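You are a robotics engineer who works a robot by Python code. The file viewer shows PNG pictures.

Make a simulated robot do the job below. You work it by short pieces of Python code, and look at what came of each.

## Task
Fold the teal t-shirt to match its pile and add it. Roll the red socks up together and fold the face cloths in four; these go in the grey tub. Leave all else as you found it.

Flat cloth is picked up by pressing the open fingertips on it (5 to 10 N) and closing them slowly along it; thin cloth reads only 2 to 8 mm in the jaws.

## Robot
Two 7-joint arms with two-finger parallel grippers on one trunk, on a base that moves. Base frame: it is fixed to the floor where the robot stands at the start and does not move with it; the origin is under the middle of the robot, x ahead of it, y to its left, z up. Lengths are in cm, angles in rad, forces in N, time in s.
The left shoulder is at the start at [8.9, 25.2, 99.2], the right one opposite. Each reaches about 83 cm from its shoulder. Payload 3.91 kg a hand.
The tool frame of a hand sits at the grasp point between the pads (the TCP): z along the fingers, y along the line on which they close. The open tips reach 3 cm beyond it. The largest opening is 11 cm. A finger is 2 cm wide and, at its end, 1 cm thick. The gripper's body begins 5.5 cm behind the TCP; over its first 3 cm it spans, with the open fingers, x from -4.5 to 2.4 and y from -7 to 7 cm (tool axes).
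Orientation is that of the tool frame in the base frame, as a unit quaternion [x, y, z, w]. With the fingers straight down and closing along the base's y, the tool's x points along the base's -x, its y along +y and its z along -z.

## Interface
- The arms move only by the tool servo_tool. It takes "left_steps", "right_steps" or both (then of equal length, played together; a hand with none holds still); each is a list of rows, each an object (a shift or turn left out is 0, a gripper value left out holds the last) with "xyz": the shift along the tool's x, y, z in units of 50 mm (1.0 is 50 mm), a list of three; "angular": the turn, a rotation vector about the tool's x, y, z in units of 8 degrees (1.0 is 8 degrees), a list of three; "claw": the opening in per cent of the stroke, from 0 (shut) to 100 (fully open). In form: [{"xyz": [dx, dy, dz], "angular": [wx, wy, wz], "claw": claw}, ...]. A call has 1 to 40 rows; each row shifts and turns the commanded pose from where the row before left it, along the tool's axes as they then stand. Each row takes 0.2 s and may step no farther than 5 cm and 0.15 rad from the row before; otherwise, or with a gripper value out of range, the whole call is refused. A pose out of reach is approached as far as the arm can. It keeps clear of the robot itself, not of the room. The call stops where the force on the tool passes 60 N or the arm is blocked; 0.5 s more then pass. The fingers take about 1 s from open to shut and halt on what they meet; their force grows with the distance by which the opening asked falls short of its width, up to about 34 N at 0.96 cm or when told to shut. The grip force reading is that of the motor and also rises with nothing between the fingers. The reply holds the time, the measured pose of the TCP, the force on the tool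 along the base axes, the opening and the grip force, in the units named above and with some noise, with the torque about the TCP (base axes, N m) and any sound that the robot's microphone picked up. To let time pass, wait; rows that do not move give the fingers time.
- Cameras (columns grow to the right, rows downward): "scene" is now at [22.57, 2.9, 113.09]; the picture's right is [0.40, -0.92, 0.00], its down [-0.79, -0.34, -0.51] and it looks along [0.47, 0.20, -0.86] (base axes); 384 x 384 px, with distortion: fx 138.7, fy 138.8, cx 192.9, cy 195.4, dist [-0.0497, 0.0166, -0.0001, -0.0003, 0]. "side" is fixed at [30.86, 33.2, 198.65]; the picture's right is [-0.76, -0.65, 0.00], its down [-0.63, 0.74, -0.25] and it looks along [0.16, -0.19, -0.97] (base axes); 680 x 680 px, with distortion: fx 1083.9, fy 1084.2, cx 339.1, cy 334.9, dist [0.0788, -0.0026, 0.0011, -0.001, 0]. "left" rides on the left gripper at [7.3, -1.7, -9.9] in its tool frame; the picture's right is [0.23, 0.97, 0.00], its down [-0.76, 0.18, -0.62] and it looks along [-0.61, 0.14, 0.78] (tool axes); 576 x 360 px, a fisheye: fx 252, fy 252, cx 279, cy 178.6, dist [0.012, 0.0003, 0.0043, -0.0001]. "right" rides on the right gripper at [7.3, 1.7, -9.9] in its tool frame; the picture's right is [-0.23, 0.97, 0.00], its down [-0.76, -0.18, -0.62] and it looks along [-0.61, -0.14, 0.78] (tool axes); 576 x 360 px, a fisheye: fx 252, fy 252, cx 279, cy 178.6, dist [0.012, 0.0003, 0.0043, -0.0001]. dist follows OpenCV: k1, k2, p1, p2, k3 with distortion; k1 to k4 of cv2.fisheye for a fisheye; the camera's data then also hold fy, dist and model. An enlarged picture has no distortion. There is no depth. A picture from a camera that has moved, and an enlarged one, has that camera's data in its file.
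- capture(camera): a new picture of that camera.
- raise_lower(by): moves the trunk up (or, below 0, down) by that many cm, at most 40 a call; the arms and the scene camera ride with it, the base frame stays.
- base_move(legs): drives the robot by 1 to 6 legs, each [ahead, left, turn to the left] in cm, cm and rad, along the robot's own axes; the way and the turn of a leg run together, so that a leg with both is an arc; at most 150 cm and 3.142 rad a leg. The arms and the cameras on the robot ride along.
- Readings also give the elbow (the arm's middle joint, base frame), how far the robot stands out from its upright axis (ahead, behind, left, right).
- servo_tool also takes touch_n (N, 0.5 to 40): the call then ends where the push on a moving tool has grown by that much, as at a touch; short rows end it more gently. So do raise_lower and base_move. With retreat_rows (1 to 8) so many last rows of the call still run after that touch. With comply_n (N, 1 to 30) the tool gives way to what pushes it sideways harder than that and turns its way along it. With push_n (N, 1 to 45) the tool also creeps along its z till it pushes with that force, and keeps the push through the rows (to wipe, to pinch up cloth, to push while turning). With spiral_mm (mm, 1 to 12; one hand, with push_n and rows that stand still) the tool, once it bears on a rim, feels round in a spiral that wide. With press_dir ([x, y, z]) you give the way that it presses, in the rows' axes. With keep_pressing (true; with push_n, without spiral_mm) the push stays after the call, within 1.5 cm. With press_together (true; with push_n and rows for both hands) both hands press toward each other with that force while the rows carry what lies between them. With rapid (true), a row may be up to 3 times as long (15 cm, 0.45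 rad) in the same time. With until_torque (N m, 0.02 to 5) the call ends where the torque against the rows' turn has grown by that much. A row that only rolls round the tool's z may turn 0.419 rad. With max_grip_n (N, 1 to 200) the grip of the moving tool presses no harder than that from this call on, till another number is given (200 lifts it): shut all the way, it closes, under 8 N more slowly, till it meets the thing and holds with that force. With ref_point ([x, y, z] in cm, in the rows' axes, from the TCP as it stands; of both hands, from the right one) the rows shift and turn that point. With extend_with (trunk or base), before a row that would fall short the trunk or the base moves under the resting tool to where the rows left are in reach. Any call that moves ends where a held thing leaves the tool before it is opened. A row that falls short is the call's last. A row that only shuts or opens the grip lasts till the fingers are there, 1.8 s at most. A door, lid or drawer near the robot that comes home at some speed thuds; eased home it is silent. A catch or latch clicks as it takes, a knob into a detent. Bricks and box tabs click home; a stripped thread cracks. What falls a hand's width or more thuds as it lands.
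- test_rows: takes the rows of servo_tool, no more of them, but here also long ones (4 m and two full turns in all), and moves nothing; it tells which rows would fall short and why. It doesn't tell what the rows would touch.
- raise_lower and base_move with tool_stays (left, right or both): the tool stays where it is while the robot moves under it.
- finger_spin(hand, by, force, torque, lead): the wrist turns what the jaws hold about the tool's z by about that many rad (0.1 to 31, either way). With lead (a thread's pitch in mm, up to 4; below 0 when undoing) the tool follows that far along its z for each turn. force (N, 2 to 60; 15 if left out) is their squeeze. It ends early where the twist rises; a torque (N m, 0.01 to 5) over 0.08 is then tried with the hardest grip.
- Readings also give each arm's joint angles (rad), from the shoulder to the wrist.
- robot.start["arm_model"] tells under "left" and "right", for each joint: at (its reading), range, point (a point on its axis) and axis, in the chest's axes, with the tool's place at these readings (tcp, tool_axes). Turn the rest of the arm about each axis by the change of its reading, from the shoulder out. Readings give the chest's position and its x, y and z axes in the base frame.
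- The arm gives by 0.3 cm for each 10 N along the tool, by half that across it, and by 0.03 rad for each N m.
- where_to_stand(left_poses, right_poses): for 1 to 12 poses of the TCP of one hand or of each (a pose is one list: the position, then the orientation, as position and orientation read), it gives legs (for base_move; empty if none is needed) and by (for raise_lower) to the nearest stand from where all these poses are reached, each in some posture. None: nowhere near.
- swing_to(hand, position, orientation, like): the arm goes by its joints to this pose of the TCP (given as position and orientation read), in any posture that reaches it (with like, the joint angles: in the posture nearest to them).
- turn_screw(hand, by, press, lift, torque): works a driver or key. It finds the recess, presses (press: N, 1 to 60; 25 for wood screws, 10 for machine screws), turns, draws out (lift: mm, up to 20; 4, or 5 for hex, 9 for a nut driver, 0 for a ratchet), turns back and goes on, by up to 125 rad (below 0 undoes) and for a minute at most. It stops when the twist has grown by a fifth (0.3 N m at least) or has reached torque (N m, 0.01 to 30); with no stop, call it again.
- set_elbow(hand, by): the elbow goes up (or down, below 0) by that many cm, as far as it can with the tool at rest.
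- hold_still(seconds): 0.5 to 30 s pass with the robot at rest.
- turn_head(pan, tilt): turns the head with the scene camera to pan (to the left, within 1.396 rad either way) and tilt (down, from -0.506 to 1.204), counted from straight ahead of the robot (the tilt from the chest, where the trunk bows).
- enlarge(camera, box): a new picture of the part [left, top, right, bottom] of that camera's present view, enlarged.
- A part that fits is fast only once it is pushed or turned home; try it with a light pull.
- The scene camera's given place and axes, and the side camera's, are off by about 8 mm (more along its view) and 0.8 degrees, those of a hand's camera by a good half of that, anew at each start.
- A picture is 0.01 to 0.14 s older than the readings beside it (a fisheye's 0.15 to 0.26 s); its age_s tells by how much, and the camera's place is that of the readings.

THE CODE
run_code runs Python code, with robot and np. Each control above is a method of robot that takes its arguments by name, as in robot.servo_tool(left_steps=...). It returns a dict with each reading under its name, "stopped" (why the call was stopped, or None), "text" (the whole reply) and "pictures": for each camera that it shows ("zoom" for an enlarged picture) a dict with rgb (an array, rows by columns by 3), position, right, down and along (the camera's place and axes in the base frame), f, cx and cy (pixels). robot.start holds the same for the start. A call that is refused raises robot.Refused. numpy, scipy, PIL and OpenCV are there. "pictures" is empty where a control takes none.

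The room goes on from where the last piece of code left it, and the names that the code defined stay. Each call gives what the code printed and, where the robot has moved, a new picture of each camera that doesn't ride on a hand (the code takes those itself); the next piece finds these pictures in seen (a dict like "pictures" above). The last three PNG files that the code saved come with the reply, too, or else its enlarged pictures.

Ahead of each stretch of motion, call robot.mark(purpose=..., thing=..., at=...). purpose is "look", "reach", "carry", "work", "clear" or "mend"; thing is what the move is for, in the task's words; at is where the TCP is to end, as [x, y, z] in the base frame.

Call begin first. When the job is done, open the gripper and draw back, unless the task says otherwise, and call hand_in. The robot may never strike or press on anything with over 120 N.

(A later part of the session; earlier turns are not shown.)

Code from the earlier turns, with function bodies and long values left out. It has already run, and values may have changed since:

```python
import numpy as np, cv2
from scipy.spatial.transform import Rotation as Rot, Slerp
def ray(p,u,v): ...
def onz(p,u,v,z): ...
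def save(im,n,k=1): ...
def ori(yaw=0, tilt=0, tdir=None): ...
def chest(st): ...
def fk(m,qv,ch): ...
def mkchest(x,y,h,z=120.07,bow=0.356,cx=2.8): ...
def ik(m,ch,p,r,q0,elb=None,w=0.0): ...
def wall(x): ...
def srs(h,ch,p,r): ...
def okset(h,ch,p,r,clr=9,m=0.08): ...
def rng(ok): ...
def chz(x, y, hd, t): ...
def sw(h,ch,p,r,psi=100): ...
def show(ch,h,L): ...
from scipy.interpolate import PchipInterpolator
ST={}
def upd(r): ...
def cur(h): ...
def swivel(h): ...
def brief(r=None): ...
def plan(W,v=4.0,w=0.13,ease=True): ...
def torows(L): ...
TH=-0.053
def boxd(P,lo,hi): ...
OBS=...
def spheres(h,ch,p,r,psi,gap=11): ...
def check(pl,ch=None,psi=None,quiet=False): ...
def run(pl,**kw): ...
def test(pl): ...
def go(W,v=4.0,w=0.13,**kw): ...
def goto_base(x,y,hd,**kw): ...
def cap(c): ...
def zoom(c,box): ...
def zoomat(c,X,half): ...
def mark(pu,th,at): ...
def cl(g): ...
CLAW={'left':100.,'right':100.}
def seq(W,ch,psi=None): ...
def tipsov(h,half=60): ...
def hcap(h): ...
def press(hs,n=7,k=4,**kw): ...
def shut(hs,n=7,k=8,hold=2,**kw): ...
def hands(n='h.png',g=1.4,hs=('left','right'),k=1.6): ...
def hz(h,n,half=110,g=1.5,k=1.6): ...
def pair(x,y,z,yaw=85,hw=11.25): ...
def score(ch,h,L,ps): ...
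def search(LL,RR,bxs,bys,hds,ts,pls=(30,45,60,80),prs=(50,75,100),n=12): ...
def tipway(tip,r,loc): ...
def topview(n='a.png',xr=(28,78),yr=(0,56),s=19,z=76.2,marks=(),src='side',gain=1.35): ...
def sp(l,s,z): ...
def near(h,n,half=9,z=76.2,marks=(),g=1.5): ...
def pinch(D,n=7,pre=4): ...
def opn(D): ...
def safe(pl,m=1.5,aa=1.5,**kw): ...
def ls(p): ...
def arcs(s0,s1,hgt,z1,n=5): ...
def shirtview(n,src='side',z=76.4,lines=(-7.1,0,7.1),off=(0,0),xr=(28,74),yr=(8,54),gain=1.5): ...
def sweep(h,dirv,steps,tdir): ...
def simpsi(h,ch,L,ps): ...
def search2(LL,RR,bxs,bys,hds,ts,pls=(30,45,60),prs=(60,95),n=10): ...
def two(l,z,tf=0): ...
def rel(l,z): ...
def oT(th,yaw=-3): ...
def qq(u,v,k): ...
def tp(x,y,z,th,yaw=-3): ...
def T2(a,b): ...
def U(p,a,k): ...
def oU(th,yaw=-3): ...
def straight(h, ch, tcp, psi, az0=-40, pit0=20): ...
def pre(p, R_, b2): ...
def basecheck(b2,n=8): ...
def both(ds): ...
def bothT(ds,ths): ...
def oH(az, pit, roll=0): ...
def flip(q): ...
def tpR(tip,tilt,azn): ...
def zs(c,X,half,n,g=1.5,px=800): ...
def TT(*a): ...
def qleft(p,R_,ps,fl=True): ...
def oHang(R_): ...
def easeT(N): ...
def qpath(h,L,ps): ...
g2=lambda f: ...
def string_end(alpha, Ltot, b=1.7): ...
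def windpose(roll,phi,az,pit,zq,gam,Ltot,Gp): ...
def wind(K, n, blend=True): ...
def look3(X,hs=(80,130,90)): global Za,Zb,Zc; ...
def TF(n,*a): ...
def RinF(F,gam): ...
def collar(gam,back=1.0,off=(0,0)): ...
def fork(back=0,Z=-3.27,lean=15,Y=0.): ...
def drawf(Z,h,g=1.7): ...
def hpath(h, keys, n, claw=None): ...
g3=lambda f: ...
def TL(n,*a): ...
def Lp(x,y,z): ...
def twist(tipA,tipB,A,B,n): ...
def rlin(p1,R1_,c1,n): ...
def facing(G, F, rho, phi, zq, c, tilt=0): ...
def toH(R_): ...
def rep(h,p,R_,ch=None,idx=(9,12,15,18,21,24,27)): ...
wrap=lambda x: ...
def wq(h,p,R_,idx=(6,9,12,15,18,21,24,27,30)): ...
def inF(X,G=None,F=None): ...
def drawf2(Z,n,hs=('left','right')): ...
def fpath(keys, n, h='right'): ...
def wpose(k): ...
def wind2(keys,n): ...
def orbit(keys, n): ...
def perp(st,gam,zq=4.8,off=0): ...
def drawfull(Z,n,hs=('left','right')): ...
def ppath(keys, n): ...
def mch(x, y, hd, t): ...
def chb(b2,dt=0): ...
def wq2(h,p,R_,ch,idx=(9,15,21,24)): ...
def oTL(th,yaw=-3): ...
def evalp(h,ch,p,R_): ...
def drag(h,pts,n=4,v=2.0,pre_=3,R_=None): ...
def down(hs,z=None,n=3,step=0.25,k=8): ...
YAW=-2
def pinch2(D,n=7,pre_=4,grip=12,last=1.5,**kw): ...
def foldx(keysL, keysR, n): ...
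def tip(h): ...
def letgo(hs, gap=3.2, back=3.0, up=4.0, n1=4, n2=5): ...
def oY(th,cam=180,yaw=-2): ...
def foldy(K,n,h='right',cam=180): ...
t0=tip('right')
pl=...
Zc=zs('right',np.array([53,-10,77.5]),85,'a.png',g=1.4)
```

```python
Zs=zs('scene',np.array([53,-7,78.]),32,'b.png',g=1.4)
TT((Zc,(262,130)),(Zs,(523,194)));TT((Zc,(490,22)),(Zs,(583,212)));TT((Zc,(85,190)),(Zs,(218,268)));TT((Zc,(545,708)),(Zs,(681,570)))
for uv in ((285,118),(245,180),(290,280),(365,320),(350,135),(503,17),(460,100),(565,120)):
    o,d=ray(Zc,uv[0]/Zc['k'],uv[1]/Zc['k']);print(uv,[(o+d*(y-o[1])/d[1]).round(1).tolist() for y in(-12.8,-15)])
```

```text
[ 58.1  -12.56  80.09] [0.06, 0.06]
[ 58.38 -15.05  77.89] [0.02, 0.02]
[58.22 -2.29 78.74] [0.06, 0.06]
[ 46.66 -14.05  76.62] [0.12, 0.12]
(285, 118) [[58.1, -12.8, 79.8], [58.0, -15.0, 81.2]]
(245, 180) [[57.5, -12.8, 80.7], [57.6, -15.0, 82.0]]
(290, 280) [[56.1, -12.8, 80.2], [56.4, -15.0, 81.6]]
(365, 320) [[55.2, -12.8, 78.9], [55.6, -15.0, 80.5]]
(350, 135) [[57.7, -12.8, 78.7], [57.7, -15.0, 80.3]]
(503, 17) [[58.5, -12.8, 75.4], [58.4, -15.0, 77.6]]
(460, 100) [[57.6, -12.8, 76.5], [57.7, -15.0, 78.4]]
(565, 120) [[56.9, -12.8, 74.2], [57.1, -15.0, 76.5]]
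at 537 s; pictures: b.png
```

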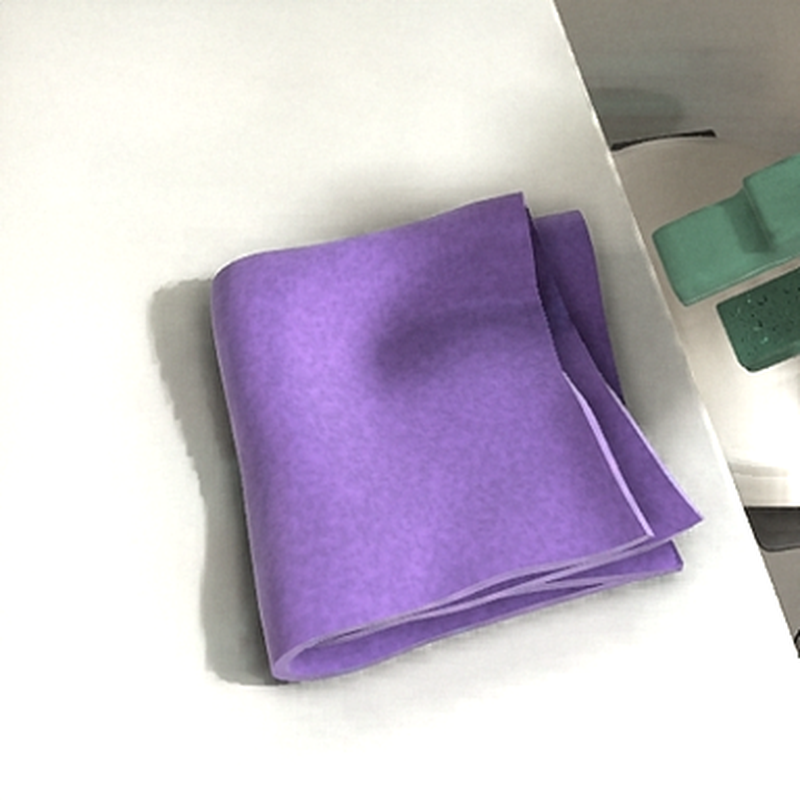

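```python
CH25=(np.array([8.05,4.93,125.49]),Rot.from_euler('z',0.227).as_matrix()@Rot.from_euler('y',0.167).as_matrix())
def chTop(b):
    Q=Rot.from_euler('z',np.radians(b[2])-0.227);return Q.apply(CH25[0]-[9.14,5.04,0])+[b[0],b[1],0],Q.as_matrix()@CH25[1]
def oC(ty,tx,cam,yaw=-3):
    # closing along y; lean ty toward +y, then tx toward +x
    a=np.radians(yaw);return Rot.from_rotvec(np.radians(tx)*np.array([np.sin(a),-np.cos(a),0]))*ori(cam+yaw,ty,90+yaw)
for b in ((14,11.5,24),(16,14,22),(15,13,26)):
    ch=chTop(b);print(b,'leg',np.hypot(b[0]-33.5,b[1]+11).round(1))
    for cam in(0,180):
        for tp,ty,tx in (((84.5,14,130),40,10),((84.5,16,120),40,5),((84.5,12,113.5),52,0),((84.5,5,116),52,0),((84.5,1,114),30,0)):
            R_=oC(ty,tx,cam);p=np.array(tp)-R_.apply([0,0,3]);o=srs('right',ch,p,R_)
            print('  ',cam,tp,evalp('right',ch,p,R_),None if o is None else o[0][15].round(1))
```

```text
(14, 11.5, 24) leg 29.8
   0 (84.5, 14, 130) d60 Ey0 30..120 [ 2.   0.6 -1.4  0.8  1.9 -1.4  0.7]
   0 (84.5, 16, 120) d59 Ey0 30..120 [ 1.8  0.6 -1.3  0.9  1.9 -1.3  0.7]
   0 (84.5, 12, 113.5) d58 Ey0 30..110 [ 1.6  0.8 -1.2  1.   2.1 -1.2  0.6]
   0 (84.5, 5, 116) d58 Ey0 30..105 [ 1.6  0.9 -1.2  1.   2.2 -1.3  0.5]
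   0 (84.5, 1, 114) d59 Ey0 30..125 [ 1.7  0.8 -1.3  1.   1.8 -1.5  0.6]
   180 (84.5, 14, 130) d60 Ey0 30..120 [ 2.   0.6 -1.4  0.8  1.9 -1.4 -2.4]
   180 (84.5, 16, 120) d59 Ey0 30..120 [ 1.8  0.6 -1.3  0.9  1.9 -1.3 -2.4]
   180 (84.5, 12, 113.5) d58 Ey0 30..110 [ 1.6  0.8 -1.2  1.   2.1 -1.2 -2.6]
   180 (84.5, 5, 116) d58 Ey0 30..105 [ 1.6  0.9 -1.2  1.   2.2 -1.3 -2.6]
   180 (84.5, 1, 114) d59 Ey0 30..125 [ 1.7  0.8 -1.3  1.   1.8 -1.5 -2.5]
(16, 14, 22) leg 30.5
   0 (84.5, 14, 130) d59 Ey0 30..120 [ 2.   0.7 -1.3  1.   1.9 -1.4  0.8]
   0 (84.5, 16, 120) d58 Ey0 30..120 [ 1.8  0.7 -1.3  1.1  1.9 -1.3  0.8]
   0 (84.5, 12, 113.5) d57 Ey0 30..110 [ 1.6  0.8 -1.2  1.1  2.1 -1.2  0.6]
   0 (84.5, 5, 116) d57 Ey0 30..105 [ 1.6  1.  -1.2  1.1  2.2 -1.3  0.5]
   0 (84.5, 1, 114) d58 Ey0 35..120 [ 1.7  0.9 -1.3  1.1  1.8 -1.5  0.6]
   180 (84.5, 14, 130) d59 Ey0 30..120 [ 2.   0.7 -1.3  1.   1.9 -1.4 -2.4]
   180 (84.5, 16, 120) d58 Ey0 30..120 [ 1.8  0.7 -1.3  1.1  1.9 -1.3 -2.4]
   180 (84.5, 12, 113.5) d57 Ey0 30..110 [ 1.6  0.8 -1.2  1.1  2.1 -1.2 -2.5]
   180 (84.5, 5, 116) d57 Ey0 30..105 [ 1.6  1.  -1.2  1.1  2.2 -1.3 -2.6]
   180 (84.5, 1, 114) d58 Ey0 35..120 [ 1.7  0.9 -1.3  1.1  1.8 -1.5 -2.5]
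(15, 13, 26) leg 30.3
   0 (84.5, 14, 130) d58 Ey0 30..120 [ 2.   0.7 -1.4  1.   1.9 -1.4  0.8]
   0 (84.5, 16, 120) d57 Ey0 30..120 [ 1.8  0.8 -1.3  1.1  1.9 -1.3  0.8]
   0 (84.5, 12, 113.5) d56 Ey0 30..110 [ 1.6  0.9 -1.2  1.2  2.1 -1.2  0.6]
   0 (84.5, 5, 116) d57 Ey0 30..105 [ 1.6  1.  -1.2  1.1  2.2 -1.3  0.5]
   0 (84.5, 1, 114) d57 Ey0 35..120 [ 1.7  1.  -1.3  1.1  1.8 -1.5  0.7]
   180 (84.5, 14, 130) d58 Ey0 30..120 [ 2.   0.7 -1.4  1.   1.9 -1.4 -2.4]
   180 (84.5, 16, 120) d57 Ey0 30..120 [ 1.8  0.8 -1.3  1.1  1.9 -1.3 -2.3]
   180 (84.5, 12, 113.5) d56 Ey0 30..110 [ 1.6  0.9 -1.2  1.2  2.1 -1.2 -2.5]
   180 (84.5, 5, 116) d57 Ey0 30..105 [ 1.6  1.  -1.2  1.1  2.2 -1.3 -2.6]
   180 (84.5, 1, 114) d57 Ey0 35..120 [ 1.7  1.  -1.3  1.1  1.8 -1.5 -2.5]
at 537 s; pictures: none, as the robot has not moved
```

```python
pl=plan({'right':[((52,-14,85),oY(28),cl(5.3)),((52.2,-12.6,82.3),oY(10),cl(5.3))]},v=[2.5,1.5],w=0.12)
if safe(pl,m=1,aa=1.0):
    mark('reach','purple face cloth',pl['right'][-1][0])
    r=run(pl);near('right','a.png',half=8,z=76.6)
```

```text
right rows 9 margin (np.float64(0.19), 0, array([ 1.  ,  1.23, -0.81,  2.  ,  2.12, -0.88, -2.81])) out of reach [] {}
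arm-arm (np.float64(22.1), 'body', 'body', 9)
l [63.96 18.86 88.03] z [ 0.24 -0.01 -0.97] F [-0.4 -0.2  0.1] gap 3.19 grip 0.1 E [ 43.4   44.51 113.49] sw 105 q [ 2.19  0.51 -1.85  1.68  1.41 -1.22 -0.43]
r [ 52.27 -12.69  82.28] z [ 0.01  0.17 -0.99] F [0.  0.1 1. ] gap 5.37 grip 0.1 E [ 37.59 -43.09  98.69] sw 75 q [ 1.49  0.85 -1.19  2.07  1.26 -1.52 -1.94]
  > right joints allow a turn about the tool's z of: [5.061, -1.047]
  > stops so far: 2
at 540 s; pictures: scene, side, a.png
```

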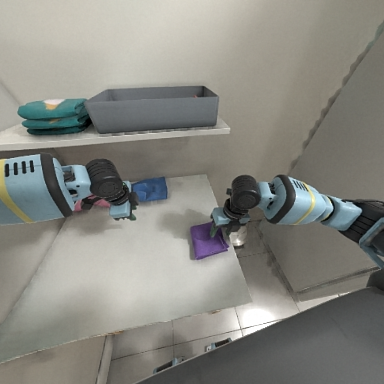

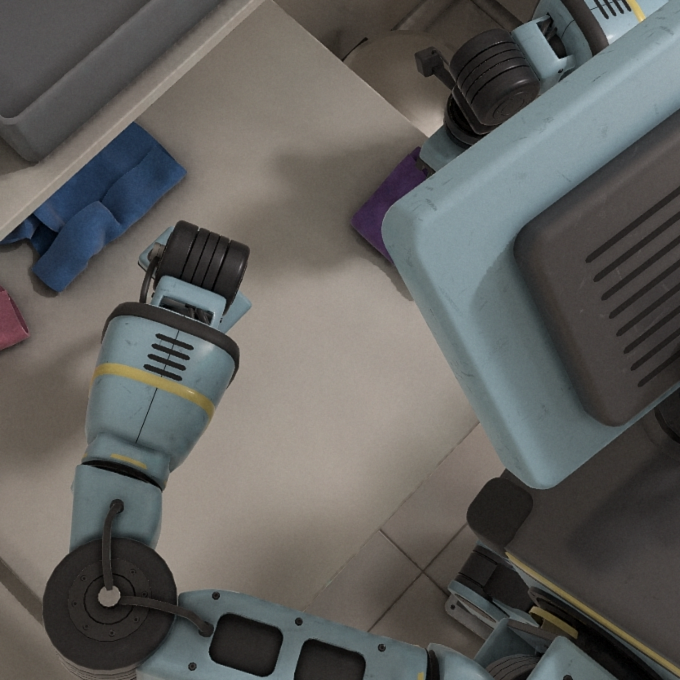

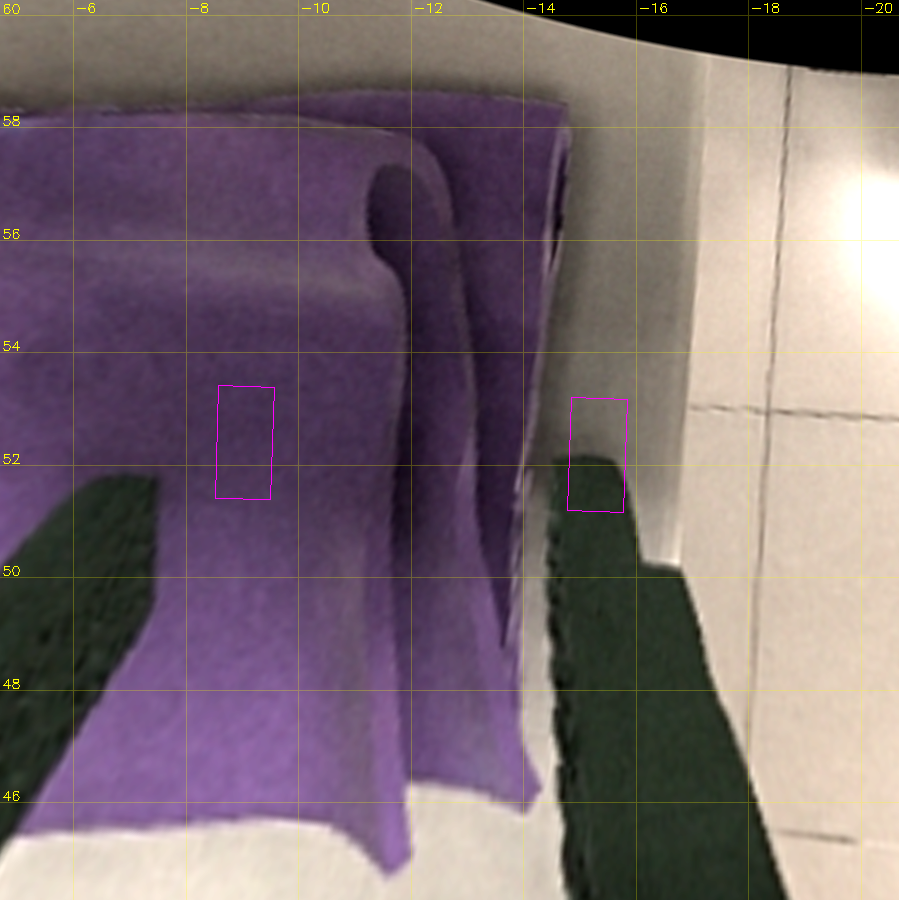

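```python
mark('reach','purple face cloth',(52.2,-12.35,79.5))
r=go({'right':[((52.2,-12.35,79.75),oY(10),None)]},v=0.8)
mark('work','purple face cloth',(52.2,-10.6,79.5))
r=pinch2({'right':-1},grip=30,last=2.6,pre_=3)
hz('right','a.png',half=120,k=1.3);Zs=zs('scene',np.array([53,-7,78.]),32,'b.png',g=1.4)
```

```text
l [63.96 18.88 88.02] z [ 0.24 -0.01 -0.97] F [-0.5  0.1  0.1] gap 3.19 grip 0.1 E [ 43.4   44.51 113.49] sw 105 q [ 2.19  0.51 -1.85  1.68  1.41 -1.22 -0.43]
r [ 52.19 -12.32  79.73] z [ 0.01  0.18 -0.98] F [0.5 0.2 2.6] gap 5.37 grip 0.0 E [ 37.2  -42.71  97.6 ] sw 75 q [ 1.45  0.84 -1.21  2.04  1.21 -1.47 -1.95]
  > right joints allow a turn about the tool's z of: [5.236, -1.047]
  > stops so far: 2
l [63.93 18.92 88.02] z [ 0.24 -0.01 -0.97] F [-0.2  0.2  0. ] gap 3.19 grip 0.1 E [ 43.4   44.51 113.49] sw 105 q [ 2.19  0.51 -1.85  1.68  1.41 -1.22 -0.43]
r [ 52.3  -10.43  80.14] z [ 0.01  0.18 -0.98] F [ 0.9  0.  10.7] gap 1.3 grip 32.7 E [ 38.29 -41.4   97.2 ] sw 75 q [ 1.46  0.79 -1.22  2.03  1.2  -1.49 -1.92]
  > right joints allow a turn about the tool's z of: [5.236, -1.047]
  > stops so far: 2
at 545 s; pictures: scene, side, a.png, b.png
```

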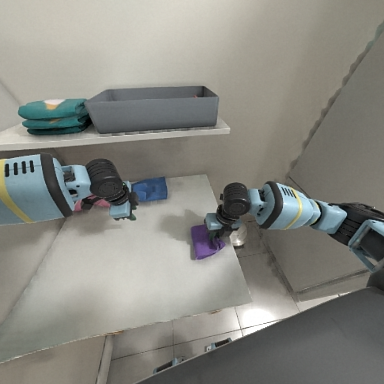

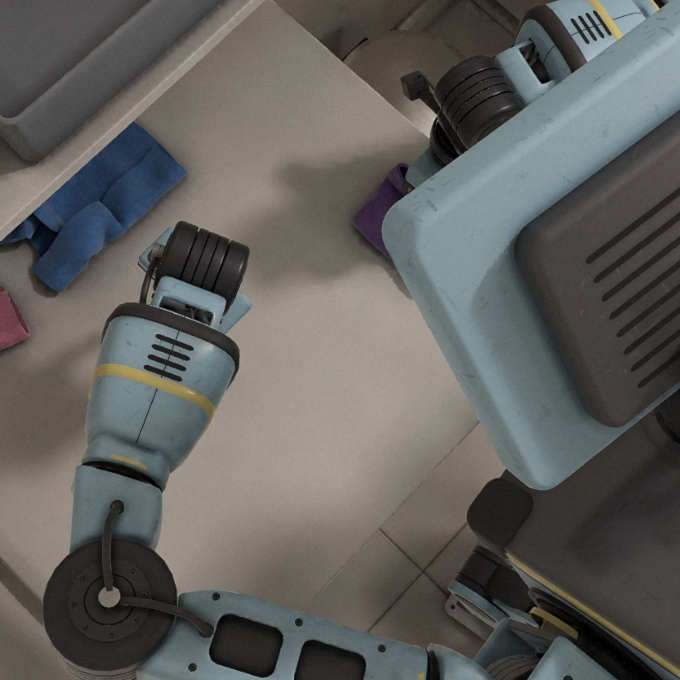

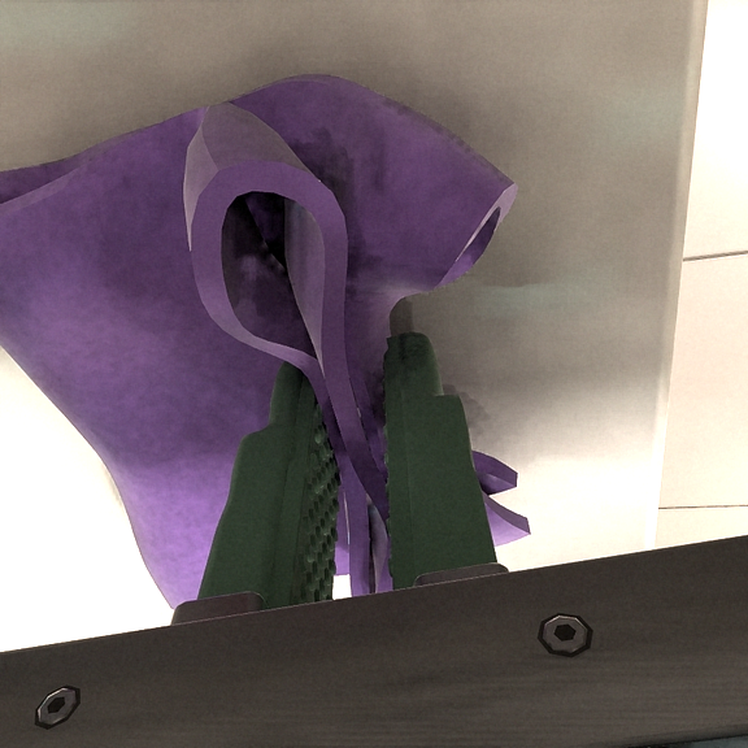

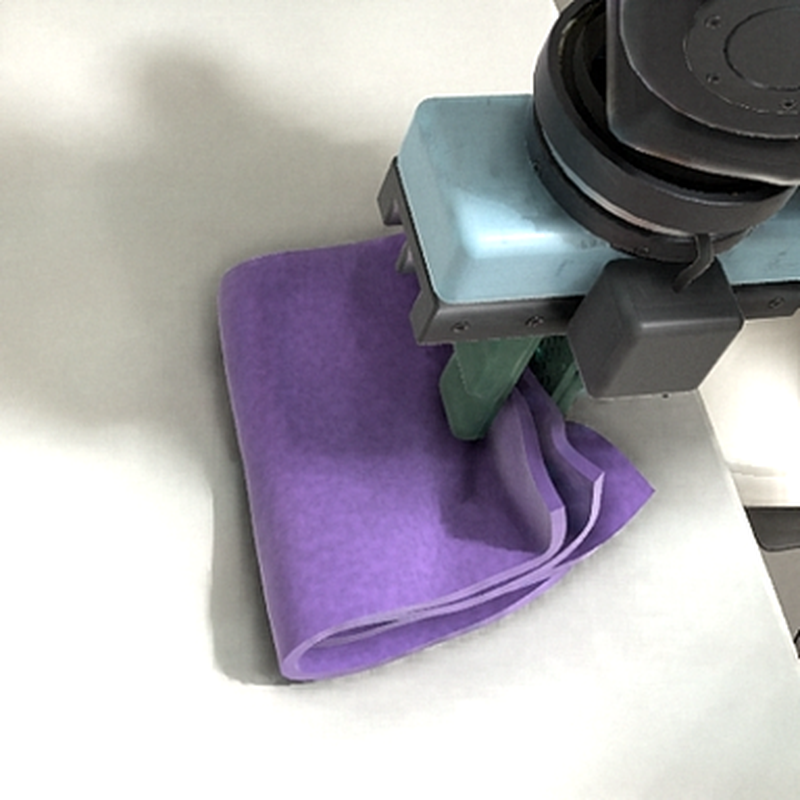

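```python
t0=tip('right')
pl=foldy([(0,*t0,10),(0.35,52.6,-9,82,16),(1,55,-5.5,92,30)],10)
if safe(pl,m=1,aa=1.0):
    mark('carry','purple face cloth',pl['right'][-1][0])
    r=run(pl)
    Zs=zs('scene',tip('right')+[0,0,-4],36,'a.png',g=1.4);Zc=zs('right',tip('right')+[0,0,-3],140,'b.png',g=1.4);Zb=zs('left',tip('right')+[0,0,-4],90,'c.png',g=1.6)
```

```text
right start off [-0. -0. -0.] max step 0.045
right rows 10 margin (np.float64(0.43), 4, array([ 1.57,  0.84, -1.21,  2.08,  1.37, -1.43, -1.91])) out of reach [] {}
arm-arm (np.float64(18.1), 'wrist', 'body', 10)
l [63.96 18.88 88.02] z [ 0.24 -0.01 -0.97] F [-0.3  0.2  0.2] gap 3.19 grip 0.0 E [ 43.4   44.51 113.49] sw 105 q [ 2.19  0.51 -1.85  1.68  1.41 -1.22 -0.43]
r [55.02 -7.04 94.22] z [ 0.01  0.5  -0.87] F [0.1 0.4 0.6] gap 1.22 grip 28.0 E [ 39.89 -41.49 100.39] sw 65 q [ 1.58  0.78 -0.96  2.02  1.55 -1.45 -1.94]
  > right joints allow a turn about the tool's z of: [4.887, -1.047]
  > stops so far: 2
at 548 s; pictures: scene, side, a.png, b.png, c.png
```

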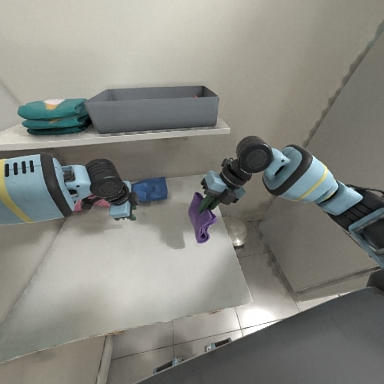

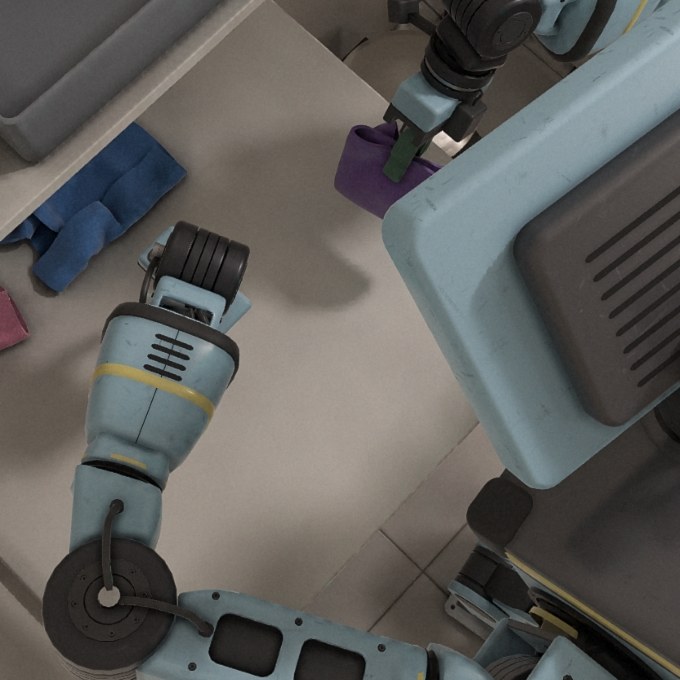

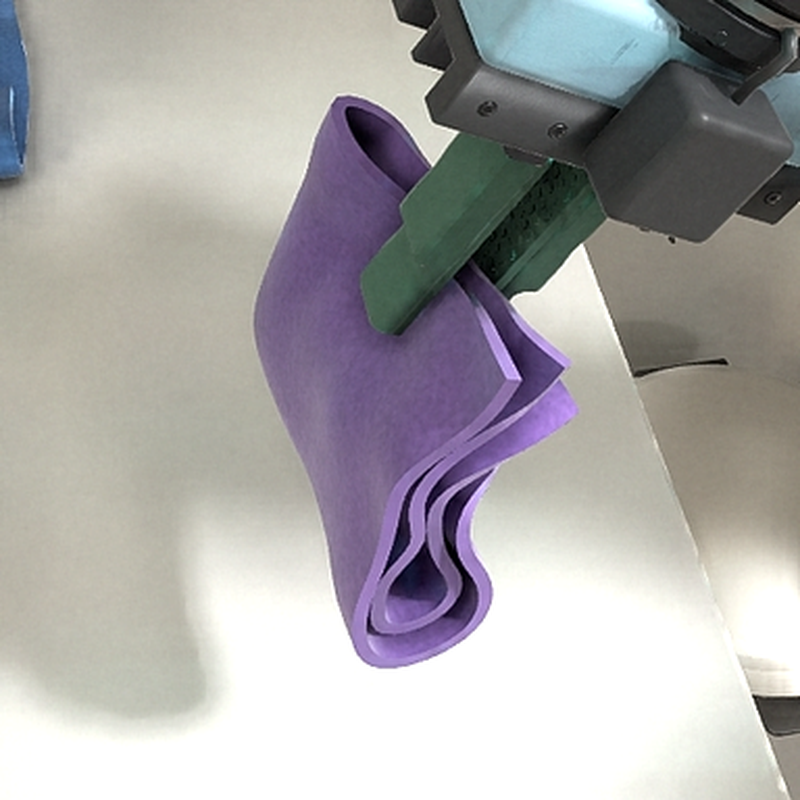

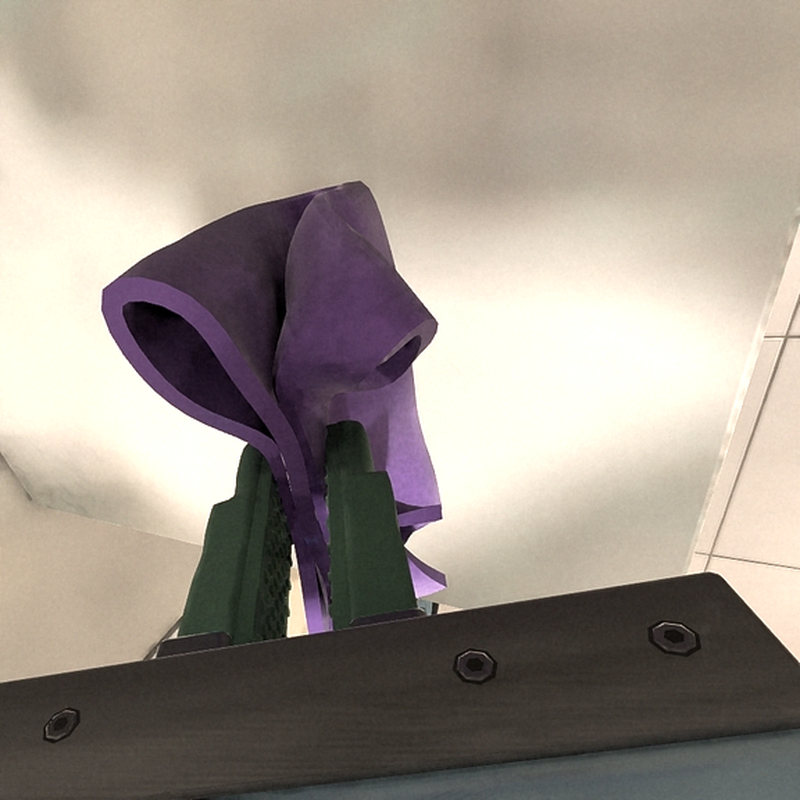

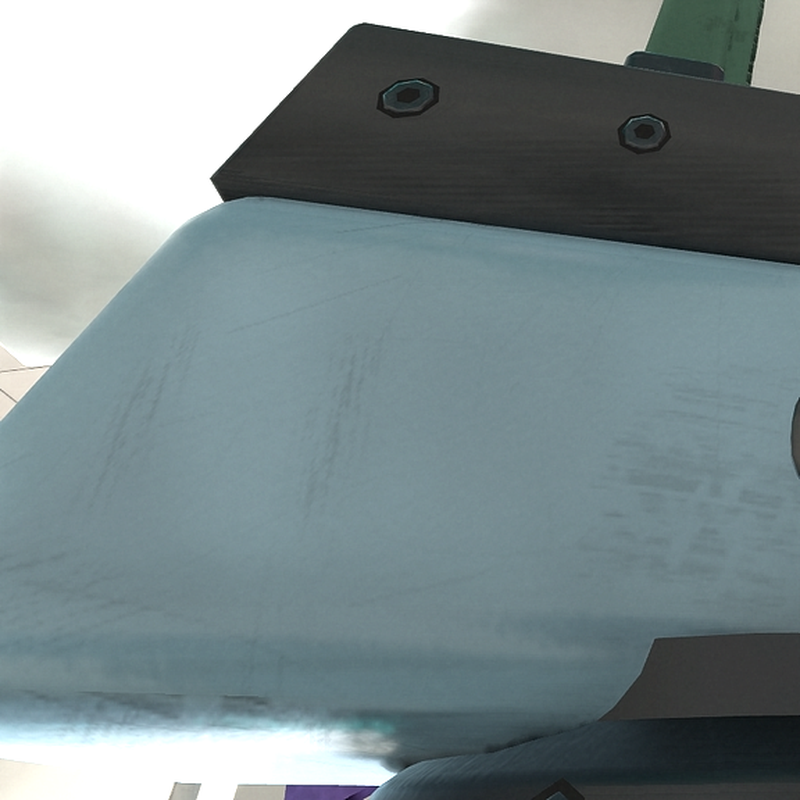

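```python
BT=(14,11.5,24)
ch=chTop(BT);wq2('left',cur('left')[0],cur('left')[1],ch,idx=(15,21));wq2('right',cur('right')[0]+[3,0,16],cur('right')[1],ch,idx=(12,15,18))
mark('carry','purple face cloth',cur('right')[0]+[0,0,13])
r=upd(robot.raise_lower(by=13,tool_stays='left'));brief(r);print(chest(ST)[0])
```

```text
left [63.96 18.88 88.02] maxEy 38.0
   psi 75 [ 1.33 -0.22 -1.57  0.91  1.03 -1.22 -0.82] E [ 35.  37. 113.] {'shelf': 7.5, 'tub': 10.8, 'lwall': 11.9, 'table': 16.2}
   psi 105 [ 1.55 -0.27 -1.99  0.91  1.46 -1.   -0.73] E [ 37.  37. 118.] {'shelf': 7.5, 'tub': 10.8, 'lwall': 12.3, 'table': 16.2}
right [ 58.02  -7.04 110.22] maxEy 13.0
   psi 60 [ 0.21  1.15  0.28  2.24  1.67 -1.62 -2.03] E [ 41. -38. 112.] {'shelf': 6.1, 'tub': 5.5, 'lwall': 59.1, 'table': 36.0}
   psi 75 [-0.02  1.36  0.37  2.24  1.77 -1.38 -2.07] E [ 40. -40. 119.] {'shelf': 6.1, 'tub': 5.5, 'lwall': 59.1, 'table': 36.4}
   psi 90 [-1.75  1.5   1.96  2.24  1.89 -1.14 -2.13] E [ 39. -41. 126.] {'shelf': 6.1, 'tub': 5.5, 'lwall': 59.1, 'table': 36.4}
l [63.96 18.86 87.87] z [ 0.24 -0.01 -0.97] F [-0.3 -0.1  0.3] gap 3.19 grip 0.0 E [ 39.69  38.12 120.31] sw 110 q [ 1.62  0.3  -2.01  1.22  1.41 -0.94 -0.61]
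r [ 55.03  -7.05 107.01] z [ 0.02  0.49 -0.87] F [-0.1  0.1  0.5] gap 1.22 grip 28.8 E [ 35.8  -38.39 112.7 ] sw 60 q [ 1.2   0.65 -0.88  1.78  1.48 -1.52 -2.09]
  > stops so far: 2
[  7.     3.99 125.57]
at 551 s; pictures: scene, side
```

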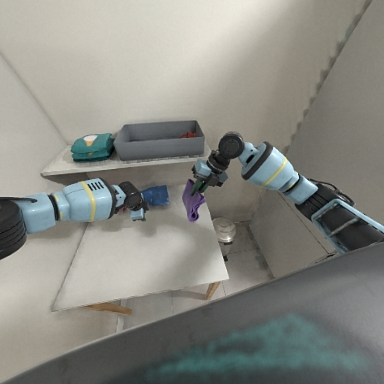

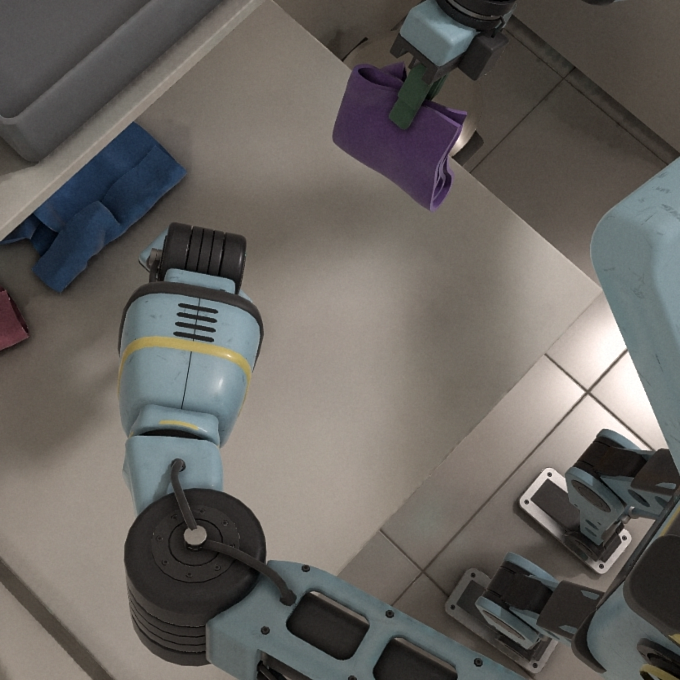

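```python
BT=(14,11.5,23)
pT,RT=pre((72,8,132.5),oC(38,10,180),BT);print(pT)
pl=plan({'right':[((57.5,-13,121),Slerp([0,1],Rot.concatenate([cur('right')[1],RT]))(0.5),None),(pT,RT,None)]},v=3.5,w=0.1)
if safe(pl,m=2,aa=2):
    mark('carry','purple face cloth',(72,8,132.5))
    r=run(pl)
    r=goto_base(*BT,tool_stays='left')
    hands('a.png',hs=('right',),k=2)
```

```text
[ 60.88 -19.5  132.5 ]
right rows 10 margin (np.float64(0.43), 10, array([ 1.77,  0.86, -0.91,  1.57,  1.7 , -1.58, -1.99])) out of reach [] {}
arm-arm (np.float64(19.7), 'wrist', 'body', 0)
l [63.99 18.9  88.  ] z [ 0.24 -0.01 -0.97] F [-0.5  0.1  0.1] gap 3.19 grip 0.1 E [ 39.71  38.19 120.4 ] sw 110 q [ 1.62  0.31 -2.01  1.22  1.41 -0.94 -0.61]
r [ 60.99 -19.51 132.62] z [ 0.37  0.51 -0.78] F [-0.1  0.3  0.7] gap 1.22 grip 28.2 E [ 36.7  -41.29 124.8 ] sw 50 q [ 1.62  0.75 -0.65  1.55  1.56 -1.74 -1.98]
  > right joints allow a turn about the tool's z of: [4.887, -0.873]
  > stops so far: 2
l [63.89 18.64 88.02] z [ 0.25 -0.01 -0.97] F [-0.6 -0.1  0.1] gap 3.19 grip 0.1 E [ 37.91  38.   117.79] sw 100 q [ 1.54 -0.22 -1.95  0.98  1.39 -1.02 -0.68]
r [ 72.06   7.64 132.69] z [ 0.16  0.61 -0.78] F [0.  0.1 0.7] gap 1.19 grip 27.8 E [ 56.79 -21.   124.81] sw 45 q [ 1.63  0.75 -0.65  1.55  1.56 -1.74 -1.98]
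  > stops so far: 2
base [14.08, 11.86, 0.393]
at 557 s; pictures: scene, side, a.png
```

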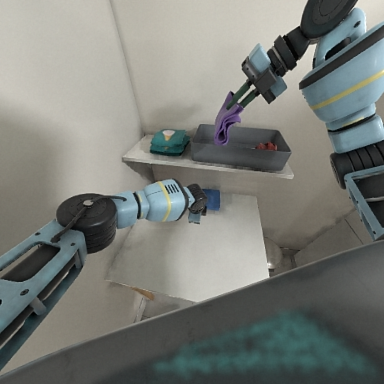

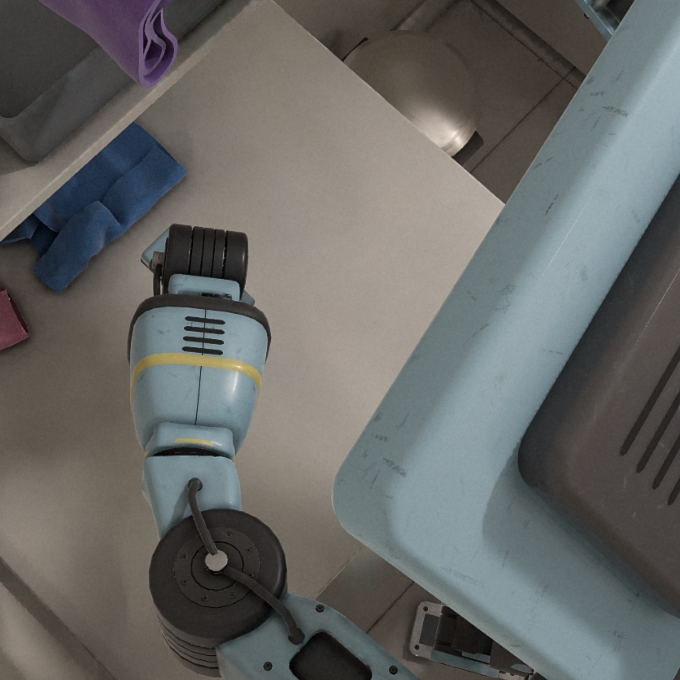

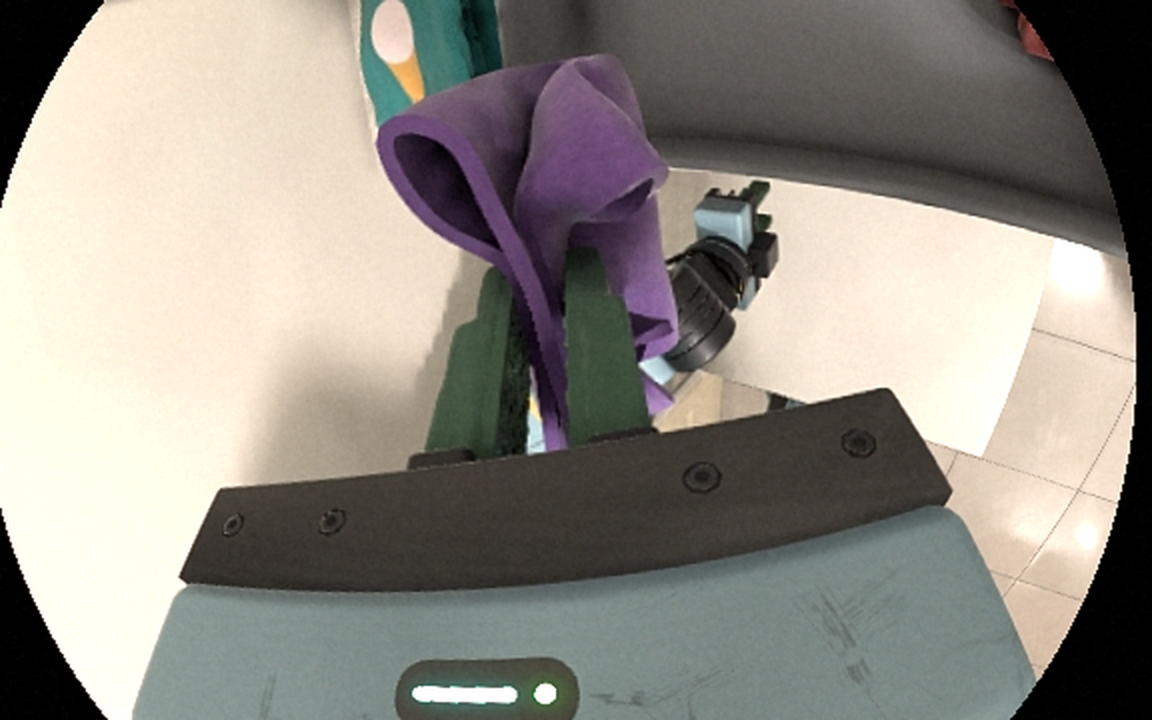

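```python
Zs=zs('scene',np.array([78,14,122.]),36,'a.png',g=1.3)
Za=zoom('side',[0,0,240,240]);save(np.clip(Za['rgb']*1.6,0,255).astype(np.uint8),'b.png',800/Za['rgb'].shape[0]);Za=dict(Za);Za['k']=800/Za['rgb'].shape[0]
print(tip('right'))
```

```text
[ 72.55   9.46 130.36]
at 557 s; pictures: a.png, b.png
```

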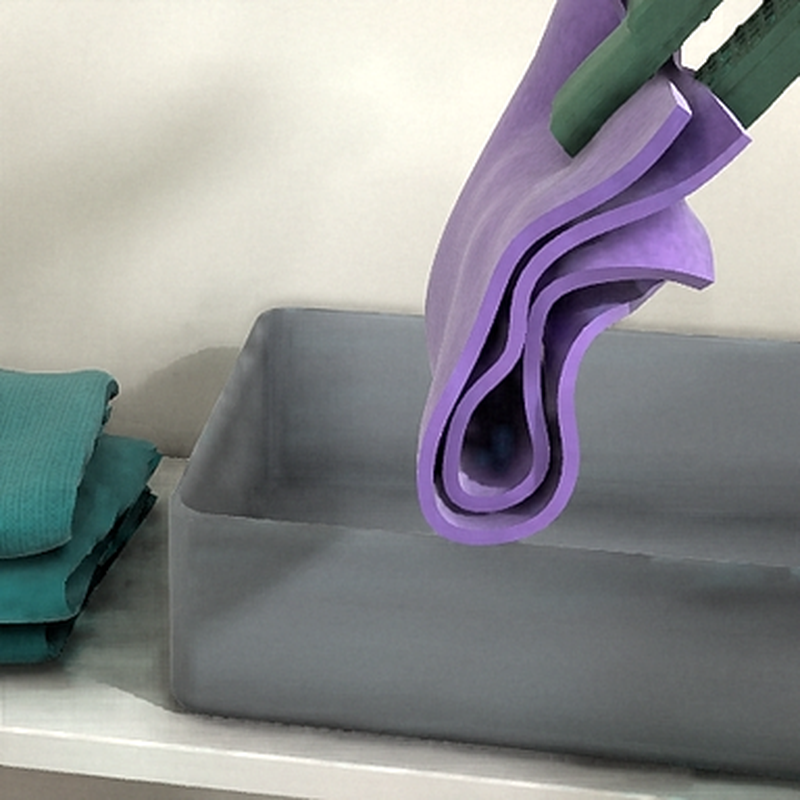

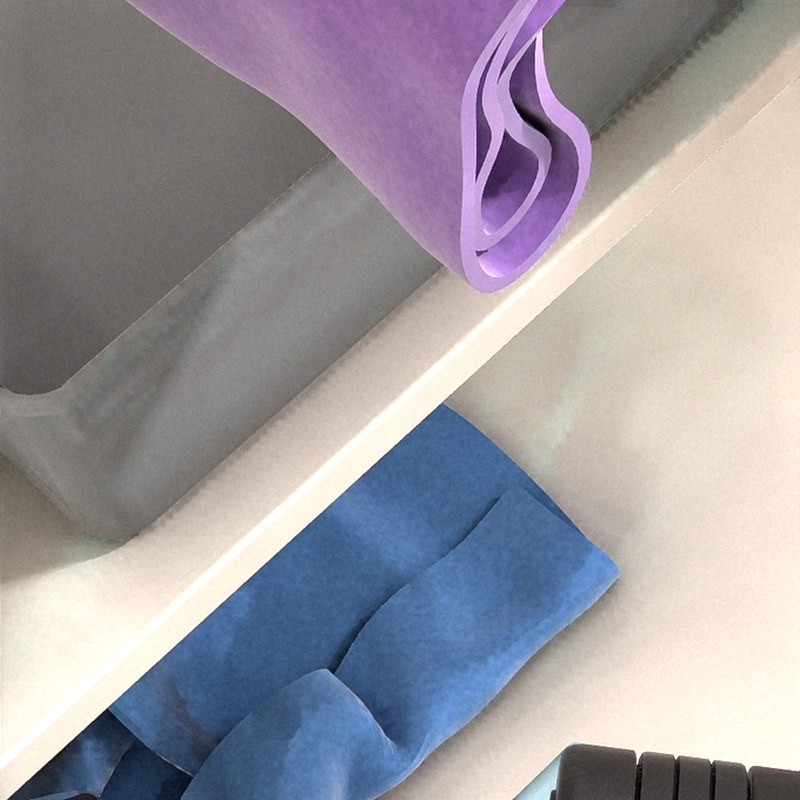

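```python
TT((Zs,(470,543)),(Za,(500,292)));TT((Zs,(418,470)),(Za,(462,255)));TT((Zs,(578,450)),(Za,(588,160)))
TT((Zs,(178,497)),(Za,(20,405)))
for uv in ((178,497),(268,310),(220,400)): print(onz(Zs,uv[0]/Zs['k'],uv[1]/Zs['k'],119.7))
print(onz(Za,20/Za['k'],400/Za['k'],119.7),onz(Za,200/Za['k'],262/Za['k'],119.7))
```

```text
[ 67.15  12.33 122.53] [0.72, 0.72]
[ 67.21  13.46 124.75] [0.09, 0.09]
[ 66.21   9.74 125.83] [0.58, 0.58]
[ 74.87  21.64 119.97] [0.2, 0.2]
[ 75.61  21.54 119.7 ]
[ 94.52  20.44 119.7 ]
[ 84.35  21.21 119.7 ]
[ 75.02  21.71 119.7 ] [ 74.28  16.39 119.7 ]
at 557 s; pictures: none, as the robot has not moved
```

```python
OBS0=dict(OBS)
TUBW={'tubF':([73.9,-10.9,111],[74.6,25.9,119.9]),'tubB':([92.8,-10.9,111],[93.5,25.9,119.9]),'tubR':([73.9,-10.9,111],[93.5,-10.2,119.9]),'tubL':([73.9,25.2,111],[93.5,25.9,119.9]),'socks':([79,-9.5,111],[87.8,0.3,117.3])}
def tubmode(on):
    OBS.clear();OBS.update(OBS0)
    if on: del OBS['tub'];OBS.update(TUBW)
c,s=np.cos(TH),np.sin(TH)
for P in ((73.7,-14.1),(92.3,-15.1),(75,21.7),(94.5,20.5),(83,-4.2)): print(P,round(c*P[0]+s*P[1],1),round(-s*P[0]+c*P[1],1))
def cpath(K,n,h='right',cam=180):
    # keys: fraction, tip xyz, lean to +y, lean to +x
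    fs=easeT(n);A=PchipInterpolator([k[0] for k in K],np.array([k[1:] for k in K],float))(fs)
    L=[(a[:3]-oC(a[3],a[4],cam).apply([0,0,3]),oC(a[3],a[4],cam),CLAW[h]) for a in A];p,R_=cur(h);dp=p-L[0][0];dR=(R_*L[0][1].inv()).as_rotvec()
    L=[(a+dp*(1-f),Rot.from_rotvec(dR*(1-f))*b,c) for (a,b,c),f in zip(L,fs)]
    print(h,'start off',dp.round(1),'max step',round(max((x[1].inv()*y[1]).magnitude() for x,y in zip(L[:-1],L[1:])),3),round(max(np.linalg.norm(x[0]-y[0]) for x,y in zip(L[:-1],L[1:])),1));return {h:L}
tubmode(True)
pl=cpath([(0,*tip('right'),38,10),(0.3,82,14.3,129.3,38,7),(0.45,83.5,15.2,125,38,4),(0.65,83.5,15.2,119.3,38,1),(0.83,83.4,13.9,115.8,42,0),(1,83.3,13,113.5,45,0)],22)
for ps in (45,60,75): check(pl,psi={'right':ps})
print(safe(pl,m=-9))
```

```text
(73.7, -14.1) 74.3 -10.2
(92.3, -15.1) 93.0 -10.2
(75, 21.7) 73.7 25.6
(94.5, 20.5) 93.3 25.5
(83, -4.2) 83.1 0.2
right start off [ 0. -0.  0.] max step 0.025 2.2
right rows 22 margin (np.float64(0.23), 0, array([ 1.61,  0.73, -0.6 ,  1.55,  1.53, -1.77, -1.98])) out of reach [] {'shelf': (4.0, 'body', 22), 'bwall': (3.3, 'cam', 17), 'tubF': (-1.6, 'fore', 22), 'tubB': (0.5, 'cam', 22), 'tubR': (1.6, 'fore', 22), 'socks': (3.0, 'fore', 22)}
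arm-arm (np.float64(21.0), 'wrist', 'body', 22)
right rows 22 margin (np.float64(0.42), 0, array([ 1.78,  0.85, -0.92,  1.55,  1.71, -1.58, -1.99])) out of reach [] {'shelf': (4.0, 'body', 22), 'bwall': (3.3, 'cam', 17), 'tubF': (-0.5, 'fore', 22), 'tubB': (0.5, 'cam', 22), 'tubR': (1.7, 'fore', 22), 'socks': (3.6, 'body', 22)}
arm-arm (np.float64(21.0), 'wrist', 'body', 22)
right rows 22 margin (np.float64(0.55), 22, array([ 1.65,  0.73, -1.25,  1.05,  1.97, -1.23, -2.45])) out of reach [] {'shelf': (4.0, 'body', 22), 'bwall': (3.3, 'cam', 17), 'tubF': (0.7, 'fore', 22), 'tubB': (0.5, 'cam', 22), 'tubR': (2.3, 'fore', 22), 'socks': (3.6, 'body', 22)}
arm-arm (np.float64(21.0), 'wrist', 'body', 22)
right rows 22 margin (np.float64(0.23), 0, array([ 1.61,  0.73, -0.6 ,  1.55,  1.53, -1.77, -1.98])) out of reach [] {'shelf': (4.0, 'body', 22), 'bwall': (3.3, 'cam', 17), 'tubF': (-1.6, 'fore', 22), 'tubB': (0.5, 'cam', 22), 'tubR': (1.6, 'fore', 22), 'socks': (3.0, 'fore', 22)}
arm-arm (np.float64(21.0), 'wrist', 'body', 22)
True
at 557 s; pictures: scene, side
```

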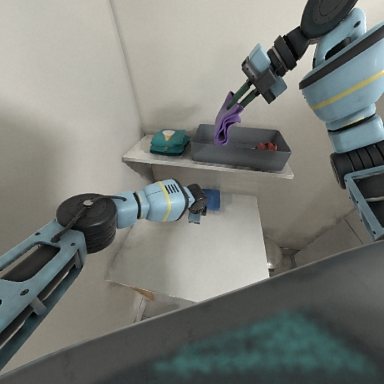

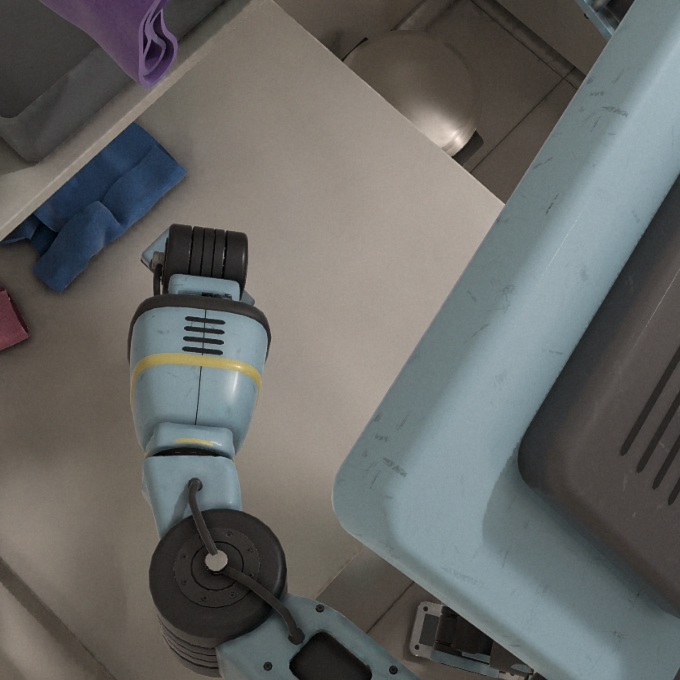

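```python
pl=cpath([(0,*tip('right'),38,10),(0.3,82,14.3,129.3,38,8),(0.45,83.7,15.2,125,38,6),(0.65,83.7,15.2,119.3,38,3),(0.83,83.6,14.0,116,35,0),(1,83.5,13.2,113.6,32,0)],22)
for ps in (40,50,60,75): check(pl,psi={'right':ps})
```

```text
right start off [ 0. -0.  0.] max step 0.023 2.2
right rows 22 margin (np.float64(0.17), 0, array([ 1.57,  0.68, -0.51,  1.55,  1.47, -1.84, -1.99])) out of reach [] {'bwall': (3.1, 'cam', 18), 'tubF': (1.2, 'fore', 22), 'tubB': (2.1, 'cam', 22), 'tubR': (5.7, 'fore', 22), 'socks': (5.2, 'fore', 22)}
arm-arm (np.float64(21.0), 'wrist', 'elbow', 22)
right rows 22 margin (np.float64(0.3), 0, array([ 1.66,  0.77, -0.7 ,  1.55,  1.59, -1.71, -1.98])) out of reach [] {'bwall': (3.1, 'cam', 18), 'tubF': (1.7, 'fore', 22), 'tubB': (2.1, 'cam', 22), 'tubR': (5.4, 'fore', 22), 'socks': (5.6, 'fore', 22)}
arm-arm (np.float64(21.4), 'wrist', 'body', 22)
right rows 22 margin (np.float64(0.42), 0, array([ 1.78,  0.85, -0.92,  1.55,  1.71, -1.58, -1.99])) out of reach [] {'bwall': (3.1, 'cam', 18), 'tubF': (2.4, 'fore', 22), 'tubB': (2.1, 'cam', 22), 'tubR': (5.6, 'fore', 22), 'socks': (5.7, 'body', 22)}
arm-arm (np.float64(21.4), 'wrist', 'body', 22)
right rows 22 margin (np.float64(0.57), 7, array([ 2.  ,  0.61, -1.33,  0.96,  1.88, -1.44, -2.32])) out of reach [] {'bwall': (3.1, 'cam', 18), 'tubF': (3.4, 'body', 22), 'tubB': (2.1, 'cam', 22), 'socks': (5.7, 'body', 22)}
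arm-arm (np.float64(21.4), 'wrist', 'body', 22)
at 557 s; pictures: none, as the robot has not moved
```

```python
pl=cpath([(0,*tip('right'),38,10),(0.48,82,14.3,129.3,38,8),(0.72,83.7,15.2,125,38,6),(1,83.7,15.2,119.8,38,3)],14)
if safe(pl,m=1):
    mark('carry','purple face cloth',(83.5,11.6,116.1))
    r=run(pl)
    hands('a.png',hs=('right',),k=2,g=1.6);Zs=zs('scene',np.array([82,13,118.]),30,'b.png',g=1.3)
```

```text
right start off [ 0. -0.  0.] max step 0.015 2.2
right rows 14 margin (np.float64(0.23), 0, array([ 1.61,  0.73, -0.6 ,  1.55,  1.53, -1.77, -1.98])) out of reach [] {'bwall': (3.6, 'cam', 14), 'tubF': (5.5, 'body', 14)}
arm-arm (np.float64(22.9), 'wrist', 'elbow', 14)
l [63.92 18.7  87.99] z [ 0.25 -0.01 -0.97] F [-0.7  0.   0. ] gap 3.19 grip 0.1 E [ 37.9   37.99 117.89] sw 100 q [ 1.54 -0.22 -1.95  0.98  1.39 -1.02 -0.68]
r [ 83.51  13.46 122.22] z [ 0.07  0.61 -0.79] F [-0.1  0.1  0.8] gap 1.19 grip 28.2 E [ 58.2  -12.31 123.6 ] sw 45 q [ 1.61  0.49 -0.73  0.93  1.42 -1.59 -2.35]
  > right joints allow a turn about the tool's z of: [5.411, -0.524]
  > stops so far: 2
at 560 s; pictures: scene, side, a.png, b.png
```

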